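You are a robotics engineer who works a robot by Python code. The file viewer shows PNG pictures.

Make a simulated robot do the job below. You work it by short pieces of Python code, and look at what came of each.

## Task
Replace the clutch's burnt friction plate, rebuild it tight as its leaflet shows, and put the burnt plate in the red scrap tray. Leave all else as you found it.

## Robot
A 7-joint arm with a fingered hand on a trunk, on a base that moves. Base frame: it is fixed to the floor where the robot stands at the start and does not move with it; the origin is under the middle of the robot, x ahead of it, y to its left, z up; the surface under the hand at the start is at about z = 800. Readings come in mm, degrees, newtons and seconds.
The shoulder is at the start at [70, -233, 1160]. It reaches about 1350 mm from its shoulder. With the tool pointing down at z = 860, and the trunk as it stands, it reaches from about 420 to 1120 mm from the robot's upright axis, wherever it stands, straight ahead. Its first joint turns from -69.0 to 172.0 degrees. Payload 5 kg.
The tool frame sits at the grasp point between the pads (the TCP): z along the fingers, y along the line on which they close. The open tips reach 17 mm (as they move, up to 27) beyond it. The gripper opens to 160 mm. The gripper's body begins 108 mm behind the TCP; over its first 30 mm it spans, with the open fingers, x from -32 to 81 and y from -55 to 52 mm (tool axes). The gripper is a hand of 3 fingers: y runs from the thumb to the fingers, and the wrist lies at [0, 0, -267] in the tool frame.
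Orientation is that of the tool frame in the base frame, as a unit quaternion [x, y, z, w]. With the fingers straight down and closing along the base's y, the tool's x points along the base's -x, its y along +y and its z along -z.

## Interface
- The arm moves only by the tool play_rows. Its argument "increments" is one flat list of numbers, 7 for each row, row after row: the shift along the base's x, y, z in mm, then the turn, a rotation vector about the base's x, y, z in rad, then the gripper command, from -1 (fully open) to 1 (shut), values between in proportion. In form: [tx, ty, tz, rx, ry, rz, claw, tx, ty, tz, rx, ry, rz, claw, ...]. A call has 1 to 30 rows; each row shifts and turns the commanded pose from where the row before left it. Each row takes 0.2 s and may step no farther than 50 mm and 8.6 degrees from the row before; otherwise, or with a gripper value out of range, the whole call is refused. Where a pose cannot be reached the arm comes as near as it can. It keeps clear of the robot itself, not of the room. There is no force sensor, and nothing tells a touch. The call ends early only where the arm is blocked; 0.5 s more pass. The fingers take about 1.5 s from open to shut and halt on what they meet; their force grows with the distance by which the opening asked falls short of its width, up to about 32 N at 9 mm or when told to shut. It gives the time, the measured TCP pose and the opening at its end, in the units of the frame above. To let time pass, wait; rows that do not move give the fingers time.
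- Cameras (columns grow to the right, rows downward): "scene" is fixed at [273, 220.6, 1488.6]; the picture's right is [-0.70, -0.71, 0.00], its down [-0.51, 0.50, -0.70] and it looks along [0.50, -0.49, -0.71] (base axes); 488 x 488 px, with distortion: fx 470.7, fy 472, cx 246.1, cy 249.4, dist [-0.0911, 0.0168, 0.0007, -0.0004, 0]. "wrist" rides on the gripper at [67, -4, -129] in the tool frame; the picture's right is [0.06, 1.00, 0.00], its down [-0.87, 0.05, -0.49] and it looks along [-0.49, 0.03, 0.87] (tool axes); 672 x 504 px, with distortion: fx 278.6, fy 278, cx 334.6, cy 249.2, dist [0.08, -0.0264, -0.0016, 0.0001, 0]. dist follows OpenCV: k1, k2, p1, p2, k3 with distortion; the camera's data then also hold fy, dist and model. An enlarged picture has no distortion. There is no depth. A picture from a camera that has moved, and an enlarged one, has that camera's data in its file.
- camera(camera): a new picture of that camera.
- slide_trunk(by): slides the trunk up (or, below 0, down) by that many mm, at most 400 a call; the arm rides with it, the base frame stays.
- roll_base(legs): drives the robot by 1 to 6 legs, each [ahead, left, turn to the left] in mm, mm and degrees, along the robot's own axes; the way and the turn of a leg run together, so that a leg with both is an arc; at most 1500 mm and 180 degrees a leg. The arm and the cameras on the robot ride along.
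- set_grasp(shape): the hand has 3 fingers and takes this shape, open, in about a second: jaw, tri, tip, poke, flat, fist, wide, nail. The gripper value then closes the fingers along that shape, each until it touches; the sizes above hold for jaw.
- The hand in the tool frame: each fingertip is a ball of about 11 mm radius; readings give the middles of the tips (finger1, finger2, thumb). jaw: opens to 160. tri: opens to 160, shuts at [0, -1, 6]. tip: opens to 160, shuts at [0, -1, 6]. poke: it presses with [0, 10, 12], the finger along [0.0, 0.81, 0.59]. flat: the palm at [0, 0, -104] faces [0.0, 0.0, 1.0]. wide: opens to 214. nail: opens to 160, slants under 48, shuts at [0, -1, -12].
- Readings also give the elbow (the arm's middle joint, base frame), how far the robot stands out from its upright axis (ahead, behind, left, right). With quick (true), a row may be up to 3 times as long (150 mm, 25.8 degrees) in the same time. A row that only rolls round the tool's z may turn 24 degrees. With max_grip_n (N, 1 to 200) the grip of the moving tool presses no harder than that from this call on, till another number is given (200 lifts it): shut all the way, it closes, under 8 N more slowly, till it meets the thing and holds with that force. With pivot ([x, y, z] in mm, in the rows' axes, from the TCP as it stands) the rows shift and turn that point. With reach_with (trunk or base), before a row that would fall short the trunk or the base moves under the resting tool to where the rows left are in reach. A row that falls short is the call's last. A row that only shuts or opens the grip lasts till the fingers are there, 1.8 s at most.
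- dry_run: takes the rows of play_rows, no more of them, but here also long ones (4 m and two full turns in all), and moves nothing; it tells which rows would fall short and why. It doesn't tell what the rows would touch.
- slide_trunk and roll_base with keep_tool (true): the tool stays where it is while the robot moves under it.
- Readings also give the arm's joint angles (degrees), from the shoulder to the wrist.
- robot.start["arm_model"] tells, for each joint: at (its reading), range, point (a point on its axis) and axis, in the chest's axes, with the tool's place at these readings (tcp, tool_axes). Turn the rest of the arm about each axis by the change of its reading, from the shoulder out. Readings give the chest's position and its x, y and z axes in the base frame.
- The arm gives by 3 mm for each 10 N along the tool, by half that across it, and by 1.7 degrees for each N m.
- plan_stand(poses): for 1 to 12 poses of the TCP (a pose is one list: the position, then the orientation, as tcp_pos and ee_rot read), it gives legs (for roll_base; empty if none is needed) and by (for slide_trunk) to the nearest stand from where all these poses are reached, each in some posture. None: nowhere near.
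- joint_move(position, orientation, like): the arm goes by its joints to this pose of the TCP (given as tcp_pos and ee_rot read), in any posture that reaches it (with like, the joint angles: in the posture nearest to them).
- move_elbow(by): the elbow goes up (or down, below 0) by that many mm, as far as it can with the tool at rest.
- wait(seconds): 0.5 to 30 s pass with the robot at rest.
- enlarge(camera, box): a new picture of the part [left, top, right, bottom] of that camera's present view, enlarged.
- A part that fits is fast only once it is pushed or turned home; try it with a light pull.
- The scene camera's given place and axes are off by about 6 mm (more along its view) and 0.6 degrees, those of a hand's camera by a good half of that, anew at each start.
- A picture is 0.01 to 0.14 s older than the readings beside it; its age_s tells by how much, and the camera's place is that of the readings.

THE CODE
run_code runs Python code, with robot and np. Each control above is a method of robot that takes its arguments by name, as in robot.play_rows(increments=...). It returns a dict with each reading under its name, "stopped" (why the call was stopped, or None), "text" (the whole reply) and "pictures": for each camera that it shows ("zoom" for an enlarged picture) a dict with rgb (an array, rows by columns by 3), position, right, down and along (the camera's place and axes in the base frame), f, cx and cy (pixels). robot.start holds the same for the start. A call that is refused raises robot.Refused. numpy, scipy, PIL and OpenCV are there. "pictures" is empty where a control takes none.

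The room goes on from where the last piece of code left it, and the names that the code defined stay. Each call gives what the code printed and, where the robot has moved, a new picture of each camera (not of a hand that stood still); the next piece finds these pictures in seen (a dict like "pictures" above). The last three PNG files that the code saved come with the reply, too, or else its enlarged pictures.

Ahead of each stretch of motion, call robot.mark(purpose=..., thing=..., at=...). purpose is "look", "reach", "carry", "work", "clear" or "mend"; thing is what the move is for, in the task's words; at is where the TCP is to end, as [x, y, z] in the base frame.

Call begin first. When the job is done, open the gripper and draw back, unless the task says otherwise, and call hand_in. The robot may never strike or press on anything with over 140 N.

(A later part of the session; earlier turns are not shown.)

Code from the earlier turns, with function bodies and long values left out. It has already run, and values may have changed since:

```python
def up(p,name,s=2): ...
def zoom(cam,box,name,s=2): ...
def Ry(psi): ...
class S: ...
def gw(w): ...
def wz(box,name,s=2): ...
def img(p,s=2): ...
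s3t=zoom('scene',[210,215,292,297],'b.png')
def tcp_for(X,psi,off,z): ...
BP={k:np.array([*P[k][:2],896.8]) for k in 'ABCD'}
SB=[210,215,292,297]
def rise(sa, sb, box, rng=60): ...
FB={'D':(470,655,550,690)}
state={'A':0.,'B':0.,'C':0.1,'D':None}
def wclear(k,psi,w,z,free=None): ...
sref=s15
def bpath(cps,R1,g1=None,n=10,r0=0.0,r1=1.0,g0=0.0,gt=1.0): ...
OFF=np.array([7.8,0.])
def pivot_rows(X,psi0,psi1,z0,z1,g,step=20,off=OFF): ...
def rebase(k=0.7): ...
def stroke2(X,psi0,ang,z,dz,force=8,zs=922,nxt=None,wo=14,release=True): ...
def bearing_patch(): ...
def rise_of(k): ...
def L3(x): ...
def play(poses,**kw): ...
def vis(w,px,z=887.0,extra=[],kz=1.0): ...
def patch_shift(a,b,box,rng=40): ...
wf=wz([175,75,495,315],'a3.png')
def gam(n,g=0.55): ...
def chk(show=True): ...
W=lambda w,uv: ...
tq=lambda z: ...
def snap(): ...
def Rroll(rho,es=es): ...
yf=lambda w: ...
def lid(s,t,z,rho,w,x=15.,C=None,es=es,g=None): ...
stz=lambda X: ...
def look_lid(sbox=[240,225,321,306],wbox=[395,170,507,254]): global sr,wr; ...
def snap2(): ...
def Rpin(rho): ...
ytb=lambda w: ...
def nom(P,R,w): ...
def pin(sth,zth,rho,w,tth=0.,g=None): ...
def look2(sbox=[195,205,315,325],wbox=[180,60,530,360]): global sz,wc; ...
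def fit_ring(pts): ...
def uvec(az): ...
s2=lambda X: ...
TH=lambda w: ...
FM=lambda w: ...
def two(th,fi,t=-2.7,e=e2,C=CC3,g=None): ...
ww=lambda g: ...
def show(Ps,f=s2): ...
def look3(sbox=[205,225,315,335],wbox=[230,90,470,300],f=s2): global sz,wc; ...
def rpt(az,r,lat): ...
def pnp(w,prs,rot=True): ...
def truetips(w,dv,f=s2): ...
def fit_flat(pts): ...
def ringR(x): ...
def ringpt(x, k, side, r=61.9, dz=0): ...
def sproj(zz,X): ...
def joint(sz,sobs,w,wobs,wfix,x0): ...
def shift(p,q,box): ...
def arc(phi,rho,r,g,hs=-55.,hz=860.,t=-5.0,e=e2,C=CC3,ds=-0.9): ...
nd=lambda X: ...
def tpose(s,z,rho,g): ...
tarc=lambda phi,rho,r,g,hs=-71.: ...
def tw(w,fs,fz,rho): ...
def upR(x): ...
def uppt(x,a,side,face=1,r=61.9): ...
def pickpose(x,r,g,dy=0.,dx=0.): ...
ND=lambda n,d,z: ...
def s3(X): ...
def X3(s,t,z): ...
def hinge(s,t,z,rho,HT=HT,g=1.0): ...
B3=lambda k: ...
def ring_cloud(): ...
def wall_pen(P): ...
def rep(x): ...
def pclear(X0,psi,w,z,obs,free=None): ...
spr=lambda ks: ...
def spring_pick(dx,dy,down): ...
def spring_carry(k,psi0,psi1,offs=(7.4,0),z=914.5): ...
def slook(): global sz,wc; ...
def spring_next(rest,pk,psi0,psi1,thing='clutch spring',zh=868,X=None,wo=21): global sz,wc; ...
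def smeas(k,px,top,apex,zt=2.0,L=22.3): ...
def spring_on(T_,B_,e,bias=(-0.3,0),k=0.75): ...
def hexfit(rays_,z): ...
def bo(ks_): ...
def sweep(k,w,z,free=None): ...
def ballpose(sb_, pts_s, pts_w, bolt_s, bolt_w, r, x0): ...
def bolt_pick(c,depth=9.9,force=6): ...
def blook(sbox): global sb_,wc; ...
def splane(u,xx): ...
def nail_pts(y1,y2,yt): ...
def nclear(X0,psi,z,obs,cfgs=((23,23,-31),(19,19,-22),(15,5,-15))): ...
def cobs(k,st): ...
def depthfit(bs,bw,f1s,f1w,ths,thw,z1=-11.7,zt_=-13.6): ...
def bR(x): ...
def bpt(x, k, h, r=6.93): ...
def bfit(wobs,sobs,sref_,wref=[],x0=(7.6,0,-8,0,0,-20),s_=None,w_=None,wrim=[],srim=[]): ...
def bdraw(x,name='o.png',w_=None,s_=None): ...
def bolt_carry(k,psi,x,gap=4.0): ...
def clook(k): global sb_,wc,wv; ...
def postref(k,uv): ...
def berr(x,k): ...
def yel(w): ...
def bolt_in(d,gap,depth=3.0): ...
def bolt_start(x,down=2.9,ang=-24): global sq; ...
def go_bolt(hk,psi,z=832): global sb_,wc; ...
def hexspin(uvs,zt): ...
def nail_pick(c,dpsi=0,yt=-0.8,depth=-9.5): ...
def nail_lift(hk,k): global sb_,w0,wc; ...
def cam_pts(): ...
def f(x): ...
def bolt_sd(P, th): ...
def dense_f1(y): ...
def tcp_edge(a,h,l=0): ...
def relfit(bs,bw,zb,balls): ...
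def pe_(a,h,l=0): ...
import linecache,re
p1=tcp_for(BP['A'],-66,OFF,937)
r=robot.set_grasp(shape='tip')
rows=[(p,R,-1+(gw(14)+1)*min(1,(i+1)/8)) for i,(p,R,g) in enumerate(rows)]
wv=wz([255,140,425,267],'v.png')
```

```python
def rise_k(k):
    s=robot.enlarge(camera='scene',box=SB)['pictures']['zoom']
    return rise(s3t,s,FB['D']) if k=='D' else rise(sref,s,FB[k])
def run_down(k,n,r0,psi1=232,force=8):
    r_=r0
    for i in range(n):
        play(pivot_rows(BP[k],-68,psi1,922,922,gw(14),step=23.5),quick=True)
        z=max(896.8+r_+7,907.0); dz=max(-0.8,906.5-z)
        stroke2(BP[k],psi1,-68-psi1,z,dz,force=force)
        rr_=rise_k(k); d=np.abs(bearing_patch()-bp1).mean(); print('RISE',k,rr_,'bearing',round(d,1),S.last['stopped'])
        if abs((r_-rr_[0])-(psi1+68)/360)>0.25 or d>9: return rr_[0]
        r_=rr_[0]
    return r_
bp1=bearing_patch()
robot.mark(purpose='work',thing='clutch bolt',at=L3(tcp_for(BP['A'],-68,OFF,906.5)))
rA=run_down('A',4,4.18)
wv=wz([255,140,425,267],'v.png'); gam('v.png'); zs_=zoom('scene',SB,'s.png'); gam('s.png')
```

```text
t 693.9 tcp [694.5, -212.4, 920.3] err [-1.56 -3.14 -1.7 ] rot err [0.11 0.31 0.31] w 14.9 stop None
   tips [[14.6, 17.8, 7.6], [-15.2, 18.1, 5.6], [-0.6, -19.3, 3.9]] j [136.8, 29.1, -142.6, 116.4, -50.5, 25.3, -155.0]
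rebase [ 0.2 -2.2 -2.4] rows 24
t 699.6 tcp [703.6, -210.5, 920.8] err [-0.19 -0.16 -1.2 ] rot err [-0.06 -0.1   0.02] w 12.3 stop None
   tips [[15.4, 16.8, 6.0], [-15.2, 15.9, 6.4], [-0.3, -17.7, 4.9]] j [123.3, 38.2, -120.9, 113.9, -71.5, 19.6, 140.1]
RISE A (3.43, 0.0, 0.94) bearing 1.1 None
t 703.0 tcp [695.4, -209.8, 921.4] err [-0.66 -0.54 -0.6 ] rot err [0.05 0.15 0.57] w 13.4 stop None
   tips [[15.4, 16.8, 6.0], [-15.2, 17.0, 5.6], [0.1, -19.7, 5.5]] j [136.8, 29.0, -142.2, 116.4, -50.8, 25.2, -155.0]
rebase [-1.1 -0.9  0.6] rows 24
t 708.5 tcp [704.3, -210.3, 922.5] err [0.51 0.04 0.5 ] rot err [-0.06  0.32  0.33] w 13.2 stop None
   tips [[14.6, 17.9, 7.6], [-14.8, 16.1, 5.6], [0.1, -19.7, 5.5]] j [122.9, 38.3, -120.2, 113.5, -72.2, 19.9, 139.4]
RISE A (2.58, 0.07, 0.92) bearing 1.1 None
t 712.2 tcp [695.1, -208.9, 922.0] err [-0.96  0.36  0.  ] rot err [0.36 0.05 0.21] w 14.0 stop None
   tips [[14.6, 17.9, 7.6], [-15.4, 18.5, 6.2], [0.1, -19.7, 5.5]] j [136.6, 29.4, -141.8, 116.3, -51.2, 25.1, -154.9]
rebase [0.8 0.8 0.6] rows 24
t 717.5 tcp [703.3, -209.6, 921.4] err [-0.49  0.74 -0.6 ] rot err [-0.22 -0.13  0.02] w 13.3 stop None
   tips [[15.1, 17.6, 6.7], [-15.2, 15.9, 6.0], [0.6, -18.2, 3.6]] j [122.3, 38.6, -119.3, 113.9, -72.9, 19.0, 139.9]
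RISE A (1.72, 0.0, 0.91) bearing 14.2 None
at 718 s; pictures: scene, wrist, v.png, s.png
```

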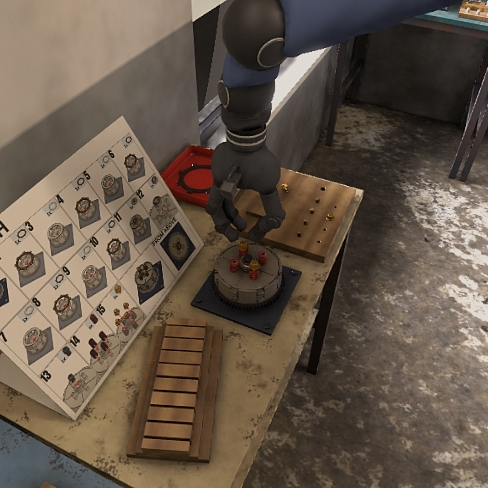

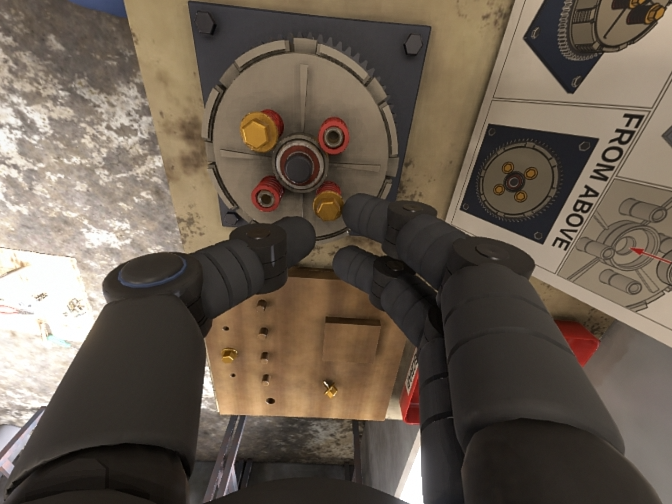

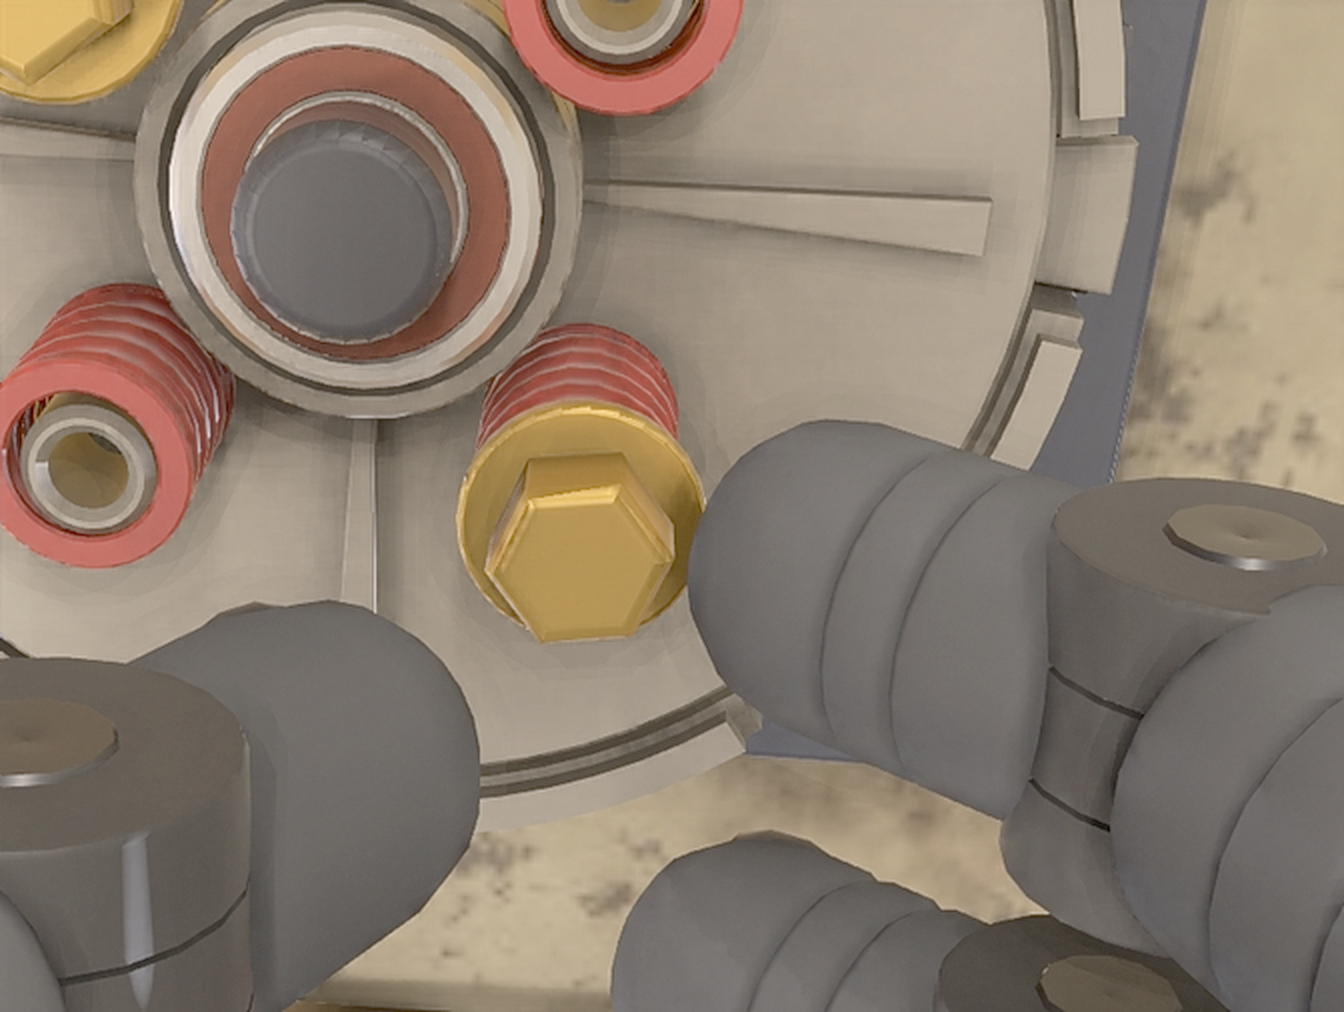

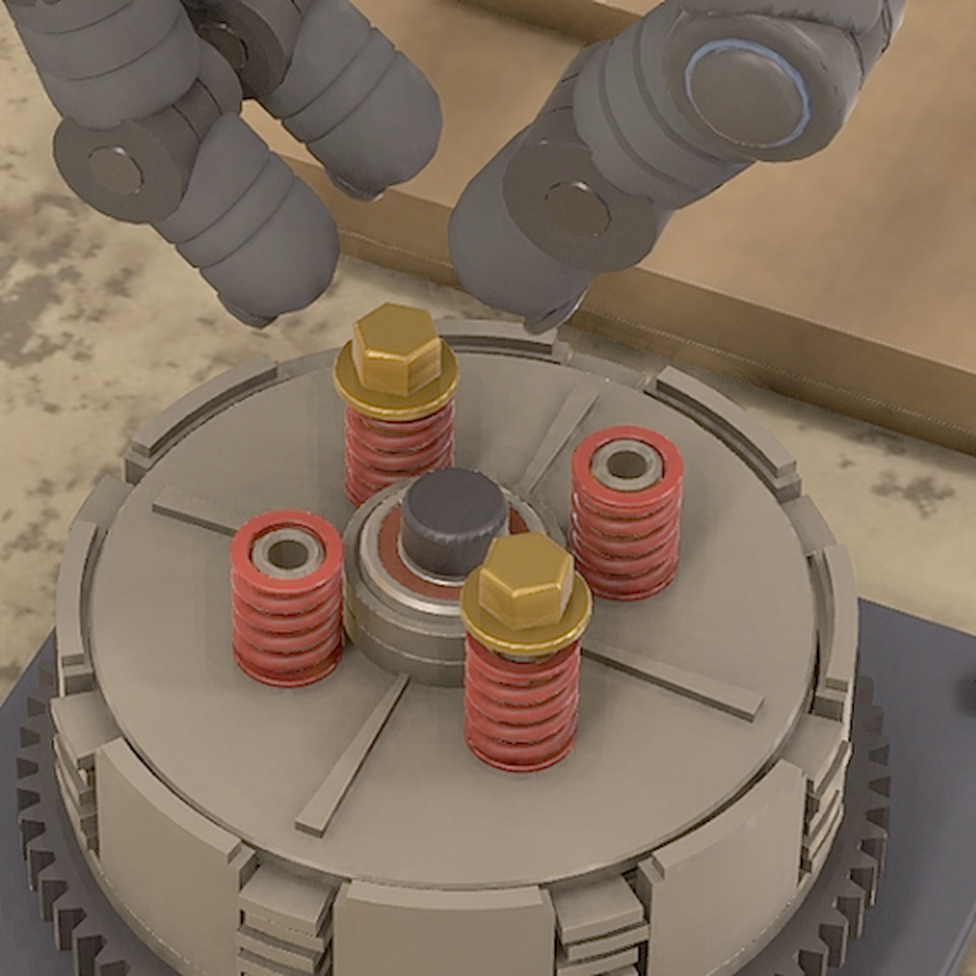

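```python
for nm,box in dict(pusher=(400,460,510,525),bearing=(345,590,460,680),rib1=(290,740,380,840),rib2=(660,660,770,720),rib3=(145,480,225,530),rim=(340,870,560,900),post=(595,440,660,485)).items():
    print(nm,'vs original',patch_shift(sref,zs_,box,rng=12),'vs earlier',patch_shift(s3t,zs_,box,rng=12))
zc=zoom('scene',[232,245,264,277],'s.png'); gam('s.png')
```

```text
pusher vs original (-2, 3, 0.85) vs earlier (-4, 3, 0.74)
bearing vs original (-4, 2, 0.98) vs earlier (-4, 2, 0.98)
rib1 vs original (-6, 2, 0.95) vs earlier (-7, 1, 0.95)
rib2 vs original (-4, 5, 0.97) vs earlier (-6, 4, 0.97)
rib3 vs original (-2, 0, 0.98) vs earlier (-2, 0, 0.98)
rim vs original (0, 1, 0.86) vs earlier (0, 1, 0.85)
post vs original (12, -12, 0.28) vs earlier (-12, 7, 0.14)
at 718 s; pictures: s.png
```

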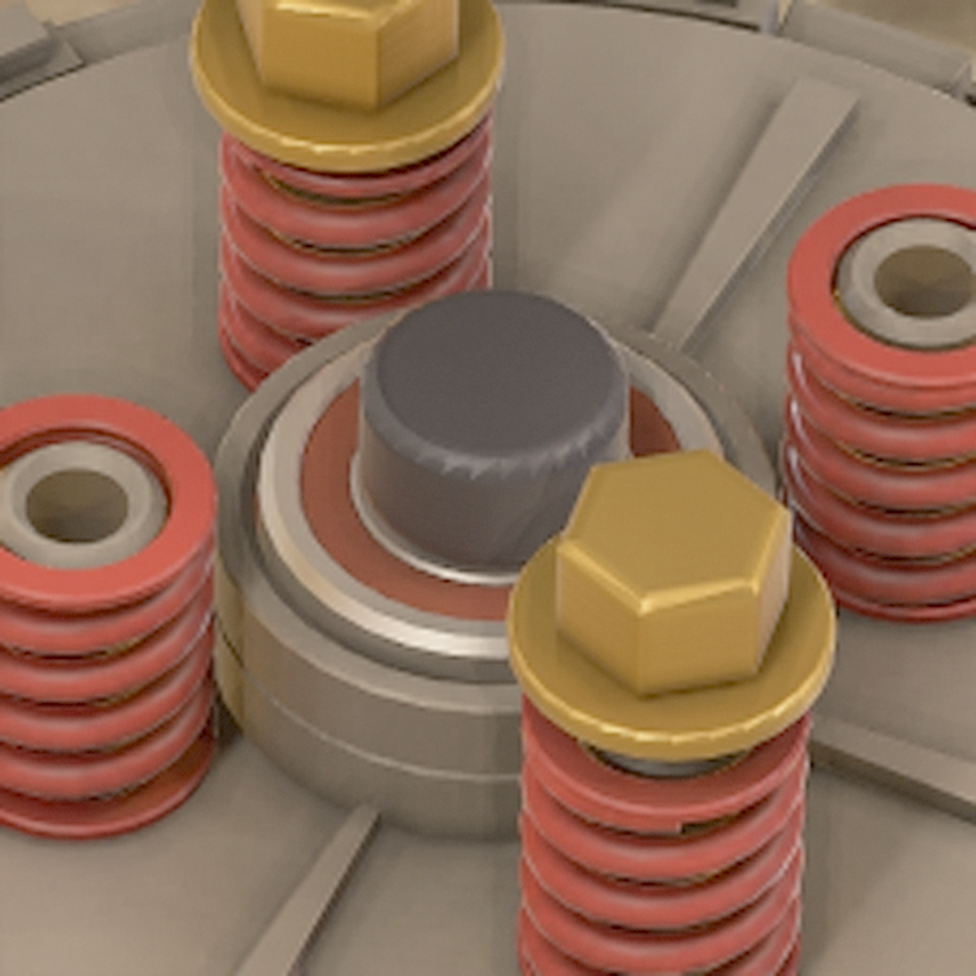

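```python
def run_down(k,n,r0,psi1=232,force=8,zmin=906.7):
    r_=r0
    for i in range(n):
        b0=bearing_patch()
        play(pivot_rows(BP[k],-68,psi1,922,922,gw(14),step=23.5),quick=True)
        z=max(896.8+r_+7,zmin+0.3); dz=max(-0.8,zmin-z)
        stroke2(BP[k],psi1,-68-psi1,z,dz,force=force)
        rr_=rise_k(k); d=np.abs(bearing_patch()-b0).mean(); print('RISE',k,rr_,'bearing',round(d,1),S.last['stopped'])
        if abs((r_-rr_[0])-(psi1+68)/360)>0.25 or d>18: return rr_[0]
        r_=rr_[0]; psi1=232
    return r_
rA=run_down('A',2,1.72,psi1=235,force=10)
wv=wz([255,140,425,267],'v.png'); gam('v.png'); zs_=zoom('scene',SB,'s.png'); gam('s.png')
```

```text
t 721.1 tcp [697.8, -208.9, 922.5] err [1.41 0.6  0.5 ] rot err [0.15 0.21 0.44] w 13.7 stop None
   tips [[15.1, 16.8, 6.0], [-15.6, 17.3, 7.1], [-1.0, -19.4, 5.2]] j [135.7, 30.2, -140.3, 116.1, -53.0, 24.7, -158.7]
rebase [ 1.   0.7 -0.8] rows 25
t 727.4 tcp [702.7, -210.8, 922.0] err [-1.09 -0.46  0.  ] rot err [ 0.09 -0.06  0.33] w 14.2 stop None
   tips [[15.5, 18.4, 5.9], [-15.6, 17.3, 7.1], [-1.0, -19.4, 5.2]] j [123.7, 38.3, -121.3, 114.1, -71.1, 19.7, 139.8]
RISE A (0.86, 0.07, 0.94) bearing 1.1 None
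t 731.0 tcp [696.1, -210.2, 923.5] err [ 0.04 -0.94  1.5 ] rot err [0.05 0.15 0.21] w 13.9 stop None
   tips [[15.0, 16.7, 6.0], [-15.6, 17.3, 7.1], [-1.0, -19.4, 5.2]] j [137.3, 28.9, -142.7, 116.5, -50.4, 25.5, -154.8]
rebase [ 0.6 -0.2  1.9] rows 24
t 736.9 tcp [702.6, -212.3, 922.0] err [-1.19 -1.96  0.  ] rot err [ 0.41 -0.    0.17] w 12.3 stop None
   tips [[15.6, 16.8, 7.0], [-14.3, 16.0, 6.0], [0.4, -16.9, 4.6]] j [123.5, 38.4, -121.3, 114.2, -71.0, 19.6, 139.9]
RISE A (0.0, 0.0, 0.97) bearing 1.2 None
at 737 s; pictures: scene, wrist, v.png, s.png
```

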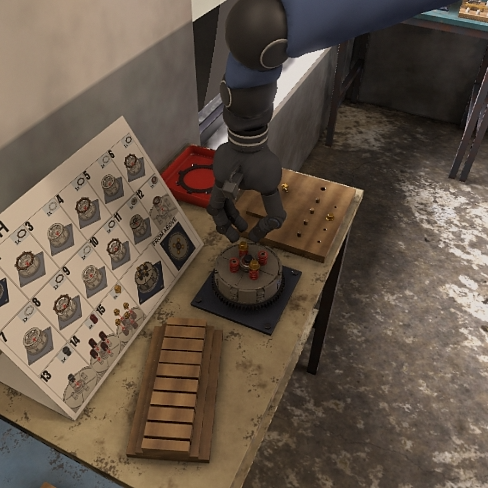

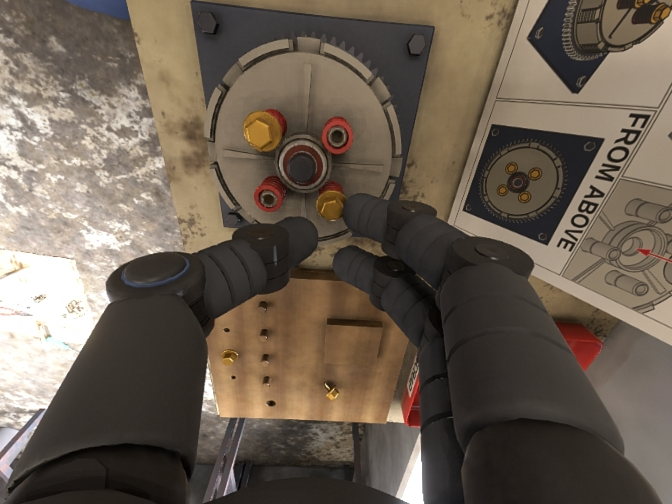

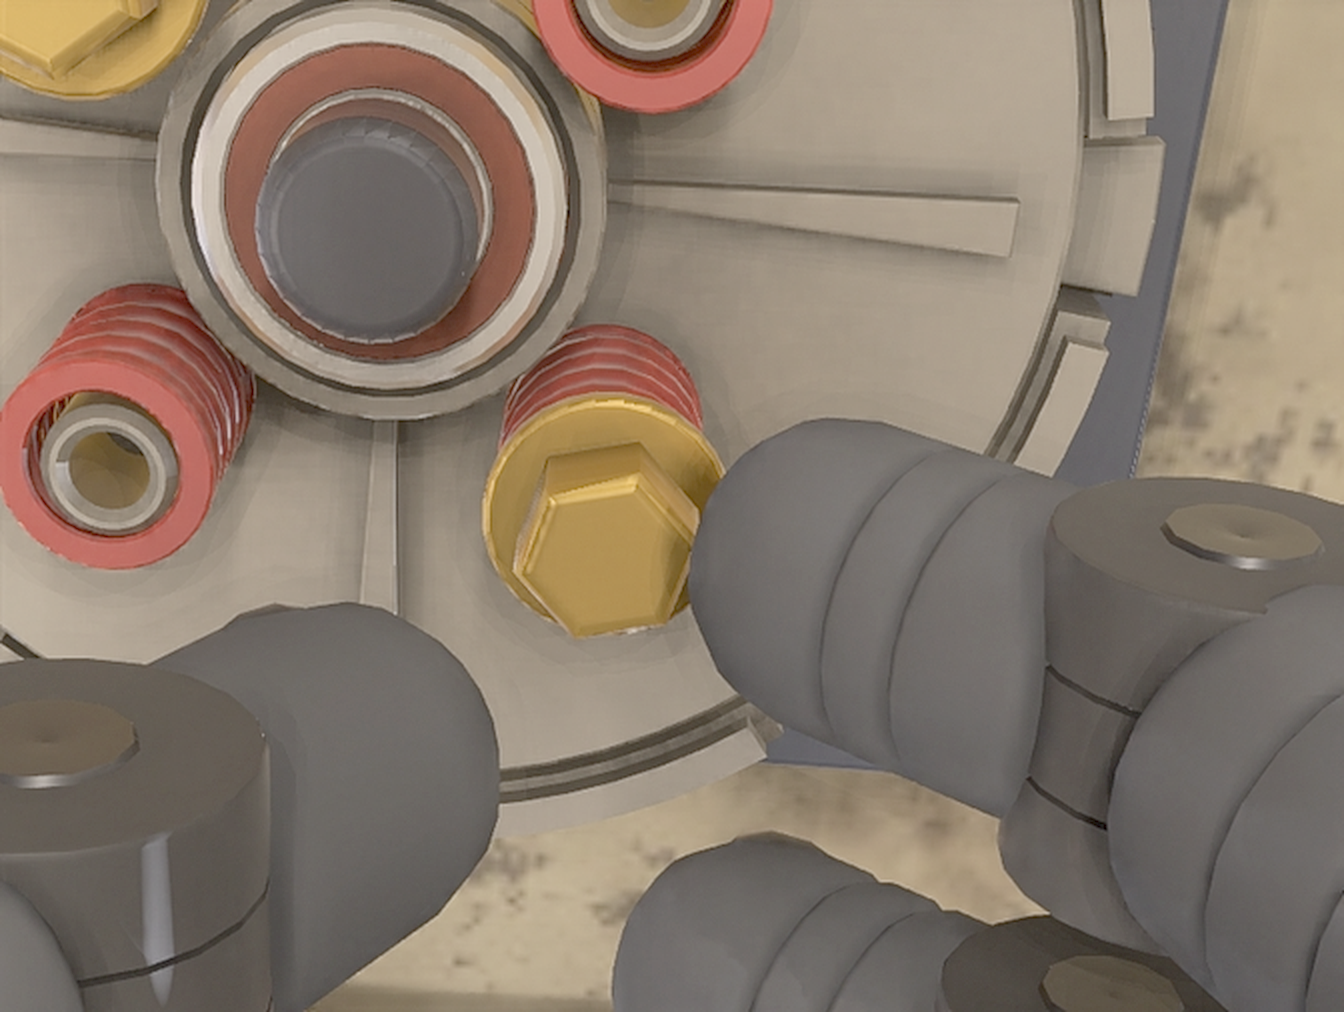

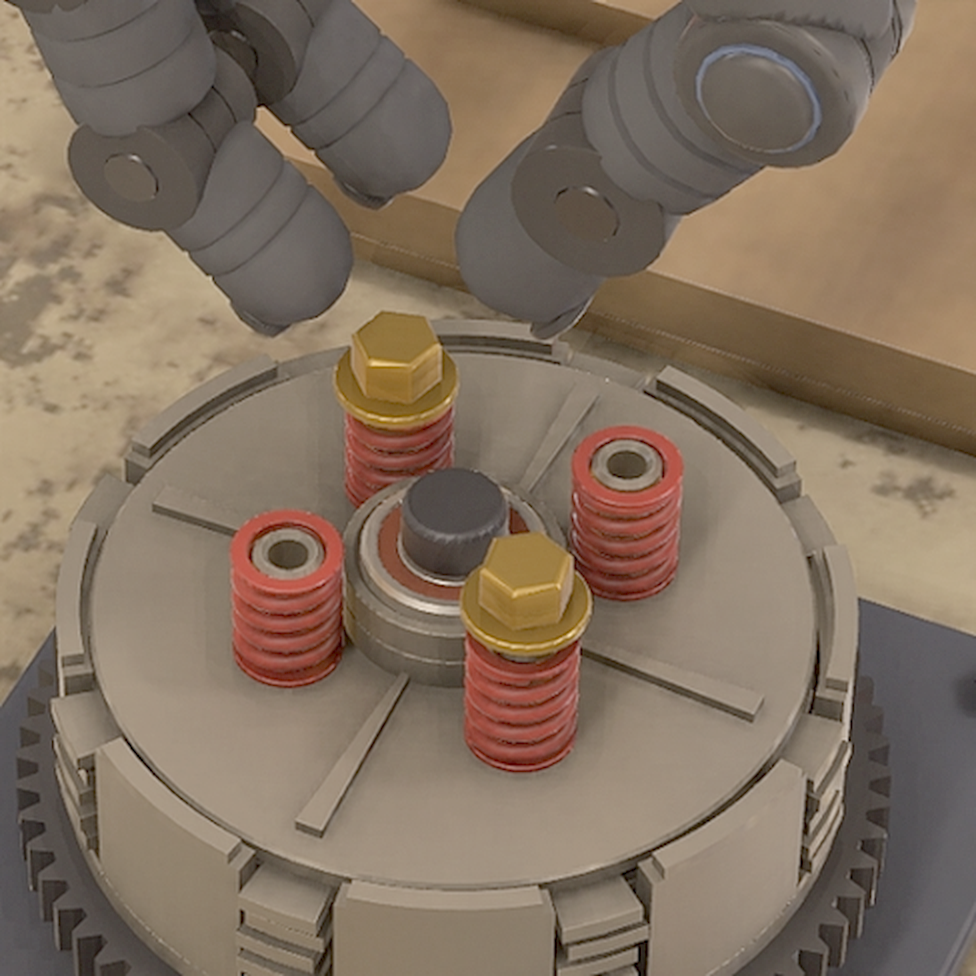

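```python
hA=hexfit([W(wv,q) for q in ((548,487),(642,470),(703,535),(667,623),(578,640),(513,573))],896.4); print(hA)
state.update(A=0,B=None,C=None,D=5.0)
for z_ in (905,904,903):
    print(z_,{a:wclear('A',a,6,z_,free=10) for a in range(-75,70,10) if wclear('A',a,6,z_,free=10)})
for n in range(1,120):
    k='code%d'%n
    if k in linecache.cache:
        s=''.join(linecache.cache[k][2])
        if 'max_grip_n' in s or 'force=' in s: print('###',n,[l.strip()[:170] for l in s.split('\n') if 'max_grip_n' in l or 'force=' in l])
```

```text
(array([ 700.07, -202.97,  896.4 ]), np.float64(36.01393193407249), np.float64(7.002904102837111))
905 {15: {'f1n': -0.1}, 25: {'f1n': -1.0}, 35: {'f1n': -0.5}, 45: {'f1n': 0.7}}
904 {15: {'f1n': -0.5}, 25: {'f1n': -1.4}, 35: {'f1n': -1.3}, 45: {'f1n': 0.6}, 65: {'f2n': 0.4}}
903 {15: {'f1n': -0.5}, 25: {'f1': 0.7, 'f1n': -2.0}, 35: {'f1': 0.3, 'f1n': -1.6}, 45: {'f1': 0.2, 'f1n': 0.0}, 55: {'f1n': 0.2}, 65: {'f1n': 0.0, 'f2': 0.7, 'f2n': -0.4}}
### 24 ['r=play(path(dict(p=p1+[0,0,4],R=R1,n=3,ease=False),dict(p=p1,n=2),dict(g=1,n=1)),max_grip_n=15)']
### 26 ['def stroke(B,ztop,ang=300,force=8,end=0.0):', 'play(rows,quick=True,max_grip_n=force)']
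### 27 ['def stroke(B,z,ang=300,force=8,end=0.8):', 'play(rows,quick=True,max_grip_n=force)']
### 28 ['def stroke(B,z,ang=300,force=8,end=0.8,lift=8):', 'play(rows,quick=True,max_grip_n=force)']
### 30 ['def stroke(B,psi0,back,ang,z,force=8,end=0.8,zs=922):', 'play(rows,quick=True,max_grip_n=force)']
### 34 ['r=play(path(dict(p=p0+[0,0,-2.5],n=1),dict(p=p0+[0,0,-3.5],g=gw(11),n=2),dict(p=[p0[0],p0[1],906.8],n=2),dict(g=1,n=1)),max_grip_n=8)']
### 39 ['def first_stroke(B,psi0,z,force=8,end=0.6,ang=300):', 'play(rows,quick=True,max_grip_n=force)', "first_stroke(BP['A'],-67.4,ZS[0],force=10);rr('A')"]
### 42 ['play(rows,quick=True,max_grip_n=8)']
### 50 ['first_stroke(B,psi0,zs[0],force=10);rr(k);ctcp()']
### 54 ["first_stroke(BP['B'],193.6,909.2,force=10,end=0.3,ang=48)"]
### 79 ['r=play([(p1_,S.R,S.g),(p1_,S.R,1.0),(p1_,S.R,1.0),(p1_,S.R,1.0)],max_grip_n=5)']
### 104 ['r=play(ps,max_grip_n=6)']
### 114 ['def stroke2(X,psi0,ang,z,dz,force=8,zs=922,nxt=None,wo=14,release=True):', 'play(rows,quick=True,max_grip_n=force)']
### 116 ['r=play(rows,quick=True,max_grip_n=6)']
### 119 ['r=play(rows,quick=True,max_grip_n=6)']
at 737 s; pictures: none, as the robot has not moved
```

```python
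def firm(k,psi_from,psi0,ang,z,force=16):
    play(pivot_rows(BP[k],psi_from,psi0,922,921,gw(14),step=23.5),quick=True)
    rebase(); R0_=Ry(psi0); g=gw(14); z0=S.p[2]; X=BP[k]
    rows=[(tcp_for(X,psi0,OFF,z0+(z-z0)*f),R0_,g) for f in (0.25,0.75,1)]+[(tcp_for(X,psi0,OFF,z),R0_,1.0)]
    rows+=pivot_rows(X,psi0,psi0+ang,z,z,1.0,step=12); R1=Ry(psi0+ang); pe1=tcp_for(X,psi0+ang,OFF,z)
    play(rows,quick=True,max_grip_n=force)
    global wf; wf=wz([275,165,395,255],'f.png'); gam('f.png')
    play([(pe1+[0,0,dz],R1,g) for dz in (0.5,9,922-z)],quick=True)
robot.mark(purpose='work',thing='clutch bolt',at=L3(tcp_for(BP['A'],-50,OFF,904.5)))
firm('A',-68,6,-56,904.5)
print(rise_k('A'))
wv=wz([255,140,425,267],'v.png'); gam('v.png'); zs_=zoom('scene',SB,'s.png'); gam('s.png')
```

```text
t 738.4 tcp [708.3, -202.5, 920.9] err [-0.32 -0.2  -0.1 ] rot err [-0.01  0.11  0.19] w 14.1 stop None
   tips [[14.6, 17.7, 7.0], [-14.7, 17.4, 5.8], [0.0, -19.1, 3.9]] j [126.7, 35.5, -126.5, 113.7, -66.2, 21.2, 67.2]
t 741.1 tcp [704.1, -209.4, 905.2] err [-1.78 -0.31  0.7 ] rot err [ 0.1   0.21 -0.05] w 2.0 stop None
   tips [[15.1, 12.6, 6.7], [-15.5, 2.3, 1.4], [-0.2, -11.2, 3.8]] j [123.0, 37.5, -122.8, 113.9, -69.4, 18.7, 122.6]
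t 742.7 tcp [703.7, -208.5, 923.4] err [-2.18  0.59  1.4 ] rot err [0.05 0.1  0.1 ] w 14.1 stop None
   tips [[15.0, 16.9, 6.3], [-15.2, 17.9, 6.0], [0.2, -19.0, 4.9]] j [124.1, 37.6, -122.0, 113.8, -70.5, 20.0, 122.2]
(0.0, 0.0, 0.97)
at 743 s; pictures: scene, wrist, f.png, v.png, s.png
```

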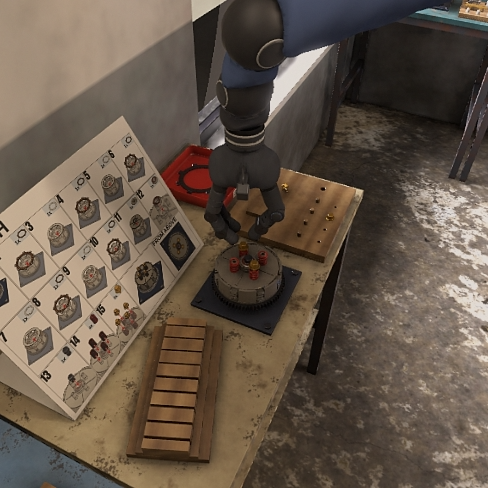

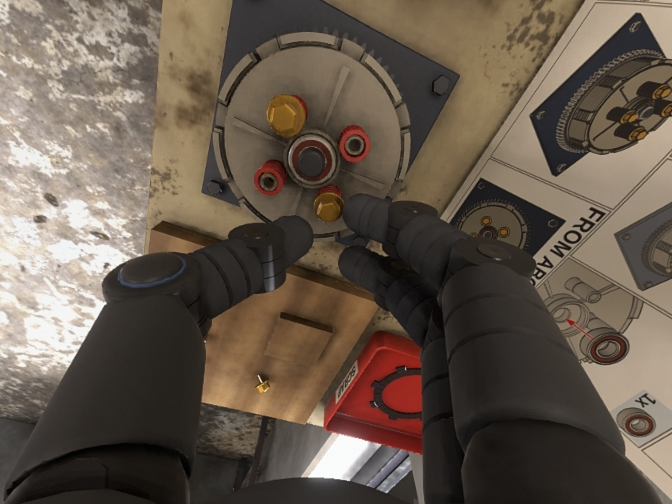

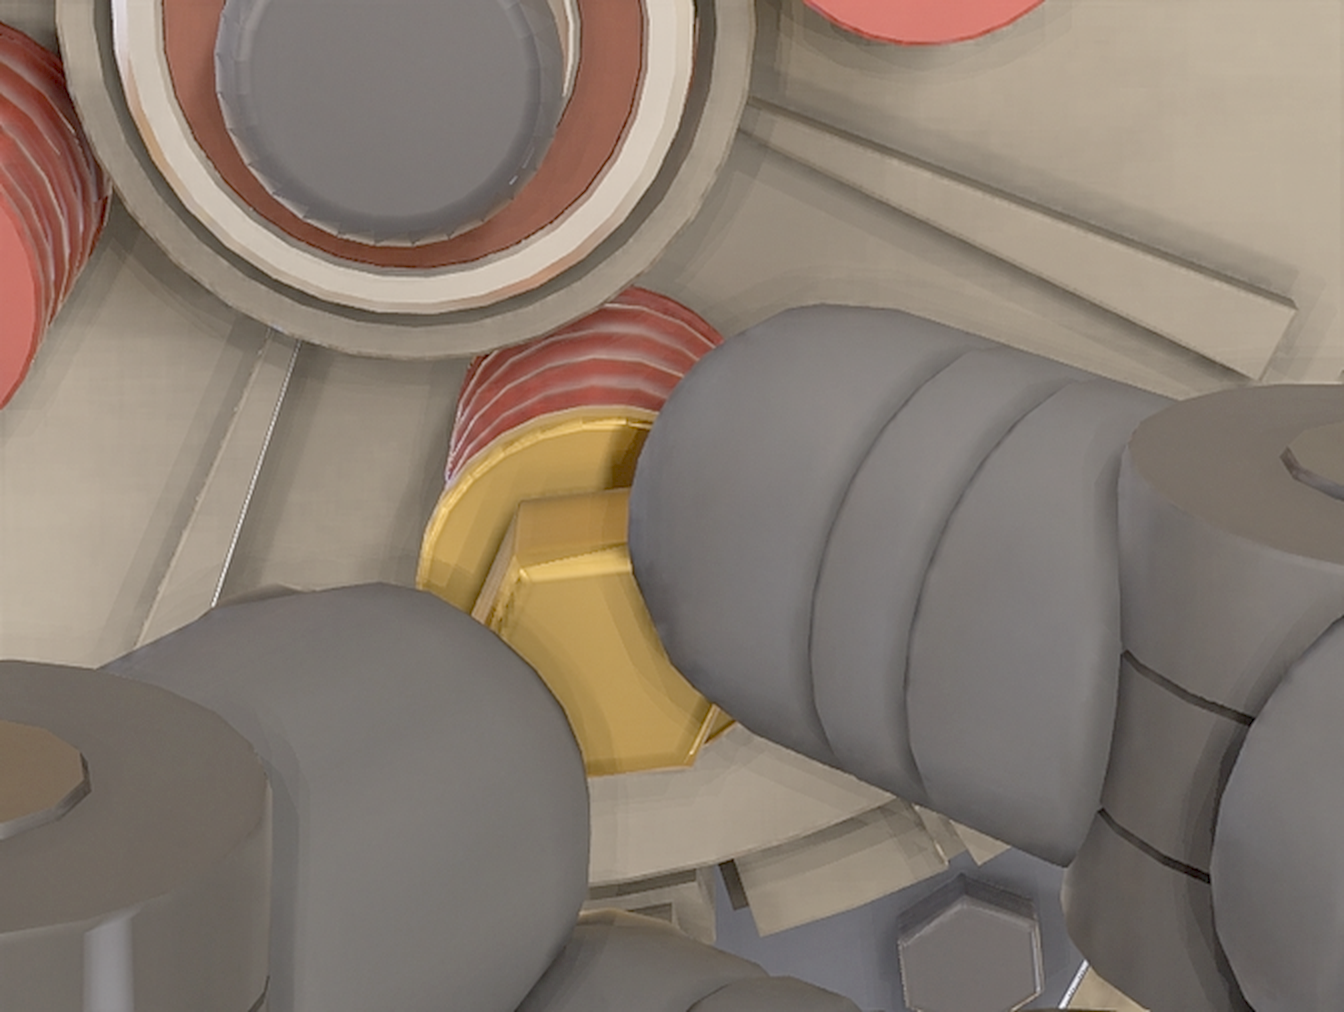

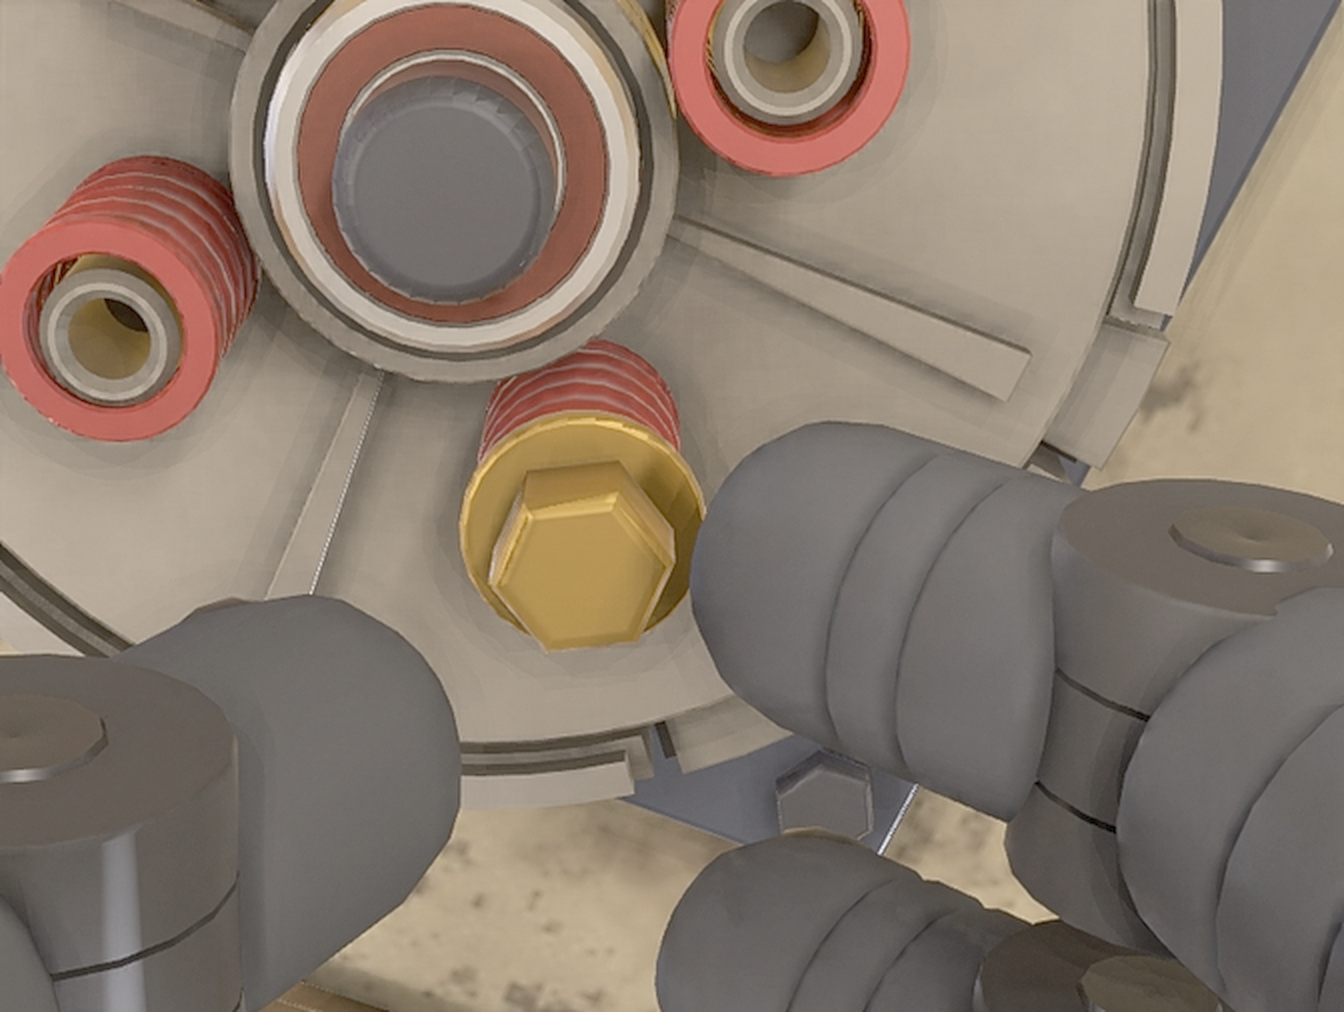

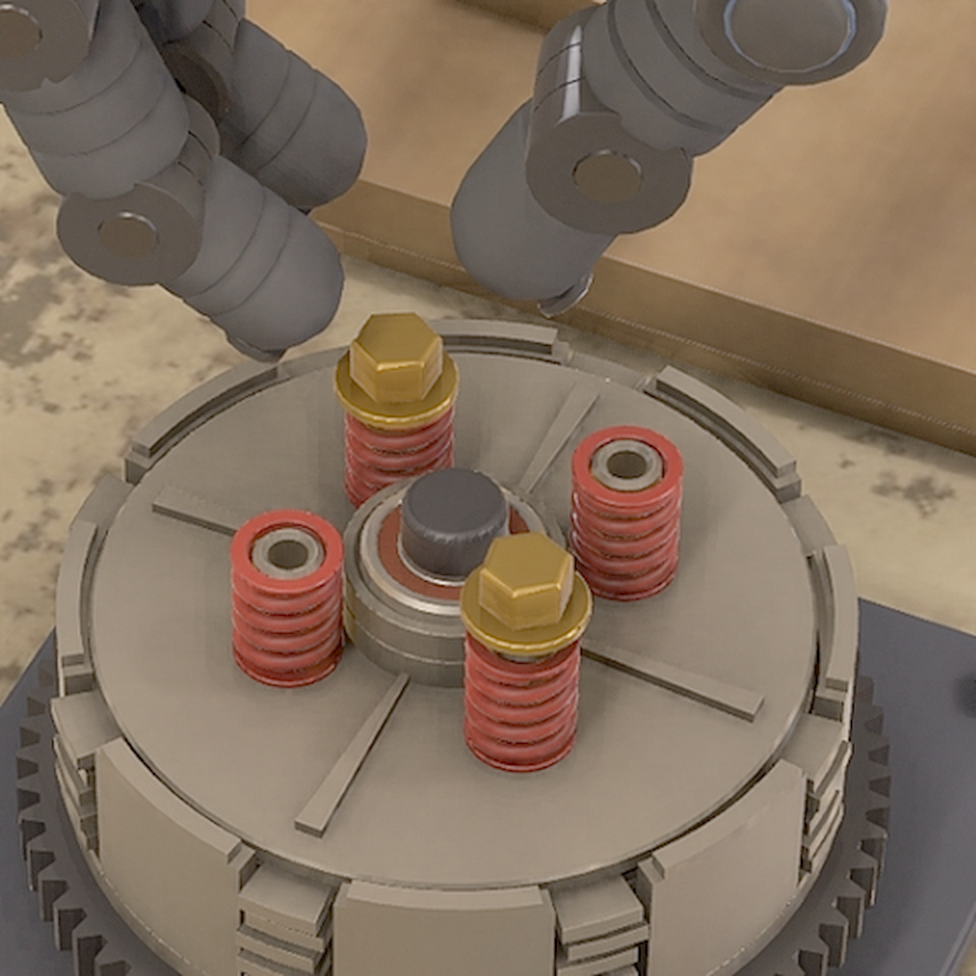

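```python
hA=hexfit([W(wv,q) for q in ((523,503),(619,490),(674,560),(640,640),(546,651),(490,585))],896.4); print(hA)
# finer height check on the flange edge
def flange_y(s,x0,x1,y0,y1):
    I=np.array(img(s,4)).astype(np.float32); Y=np.clip((I[...,1]-I[...,2])/(I.sum(2)+30)*3,0,1)[2*y0:2*y1,2*x0:2*x1].mean(1)
    lo,hi=Y[-6:].mean(),Y[:6].mean(); return round(y0+((Y-lo)/(hi-lo)).clip(0,1).sum()/2,2)
print(FB)
print(flange_y(sref,385,410,415,440),flange_y(zs_,385,410,415,440))
up(sref,'r.png'); gam('r.png')
```

```text
(array([ 700.07, -203.78,  896.4 ]), np.float64(51.08866792659315), np.float64(6.925003896344548))
{'D': (470, 655, 550, 690), 'A': (345, 405, 430, 440), 'B': (575, 480, 660, 515), 'C': (235, 570, 320, 605)}
428.22 427.88
at 743 s; pictures: r.png
```

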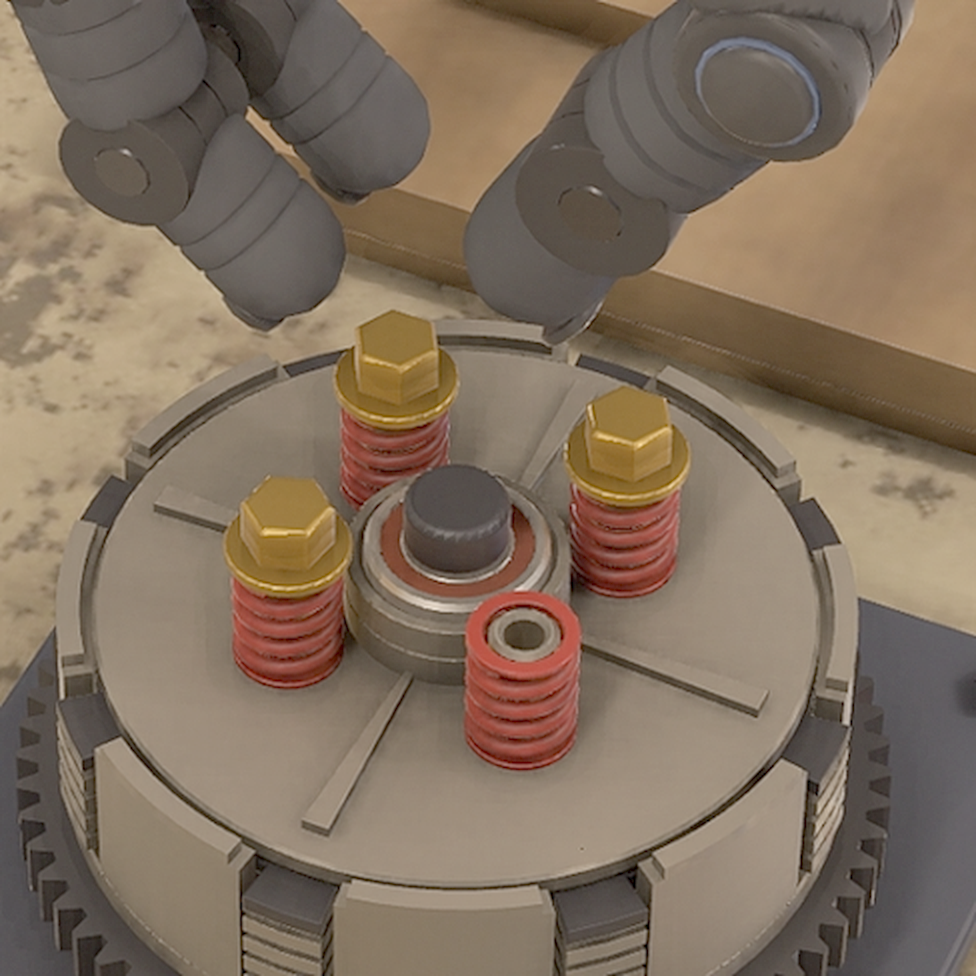

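```python
robot.mark(purpose='work',thing='clutch bolt',at=L3(tcp_for(BP['A'],-40,OFF,904.5)))
firm('A',-50,22,-62,904.5)
wv=wz([255,140,425,267],'v.png'); gam('v.png'); zs_=zoom('scene',SB,'s.png'); gam('s.png')
print(rise_k('A'),flange_y(zs_,385,410,415,440))
```

```text
t 744.1 tcp [707.3, -199.5, 920.2] err [-0.8   0.69 -0.8 ] rot err [-0.04  0.22  0.6 ] w 14.0 stop None
   tips [[15.0, 16.9, 6.3], [-15.2, 17.9, 6.0], [0.2, -19.0, 4.9]] j [127.4, 34.6, -127.5, 113.6, -65.2, 22.0, 51.4]
t 747.5 tcp [706.5, -208.0, 907.9] err [-0.34  0.12  3.4 ] rot err [ 0.07 -0.15  0.27] w 1.9 stop None
   tips [[14.9, 11.7, 6.7], [-14.7, 7.4, 4.7], [0.2, -10.8, 3.8]] j [122.3, 37.8, -121.5, 113.7, -70.4, 18.5, 112.0]
t 749.2 tcp [705.1, -208.8, 924.0] err [-1.74 -0.68  2.  ] rot err [ 0.11 -0.04  0.27] w 15.5 stop None
   tips [[14.8, 18.0, 6.8], [-15.4, 16.8, 6.0], [-0.4, -18.8, 4.6]] j [123.3, 38.0, -120.8, 113.7, -71.5, 19.8, 111.8]
(-0.11, -0.07, 0.97) 427.98
at 749 s; pictures: scene, wrist, f.png, v.png, s.png
```

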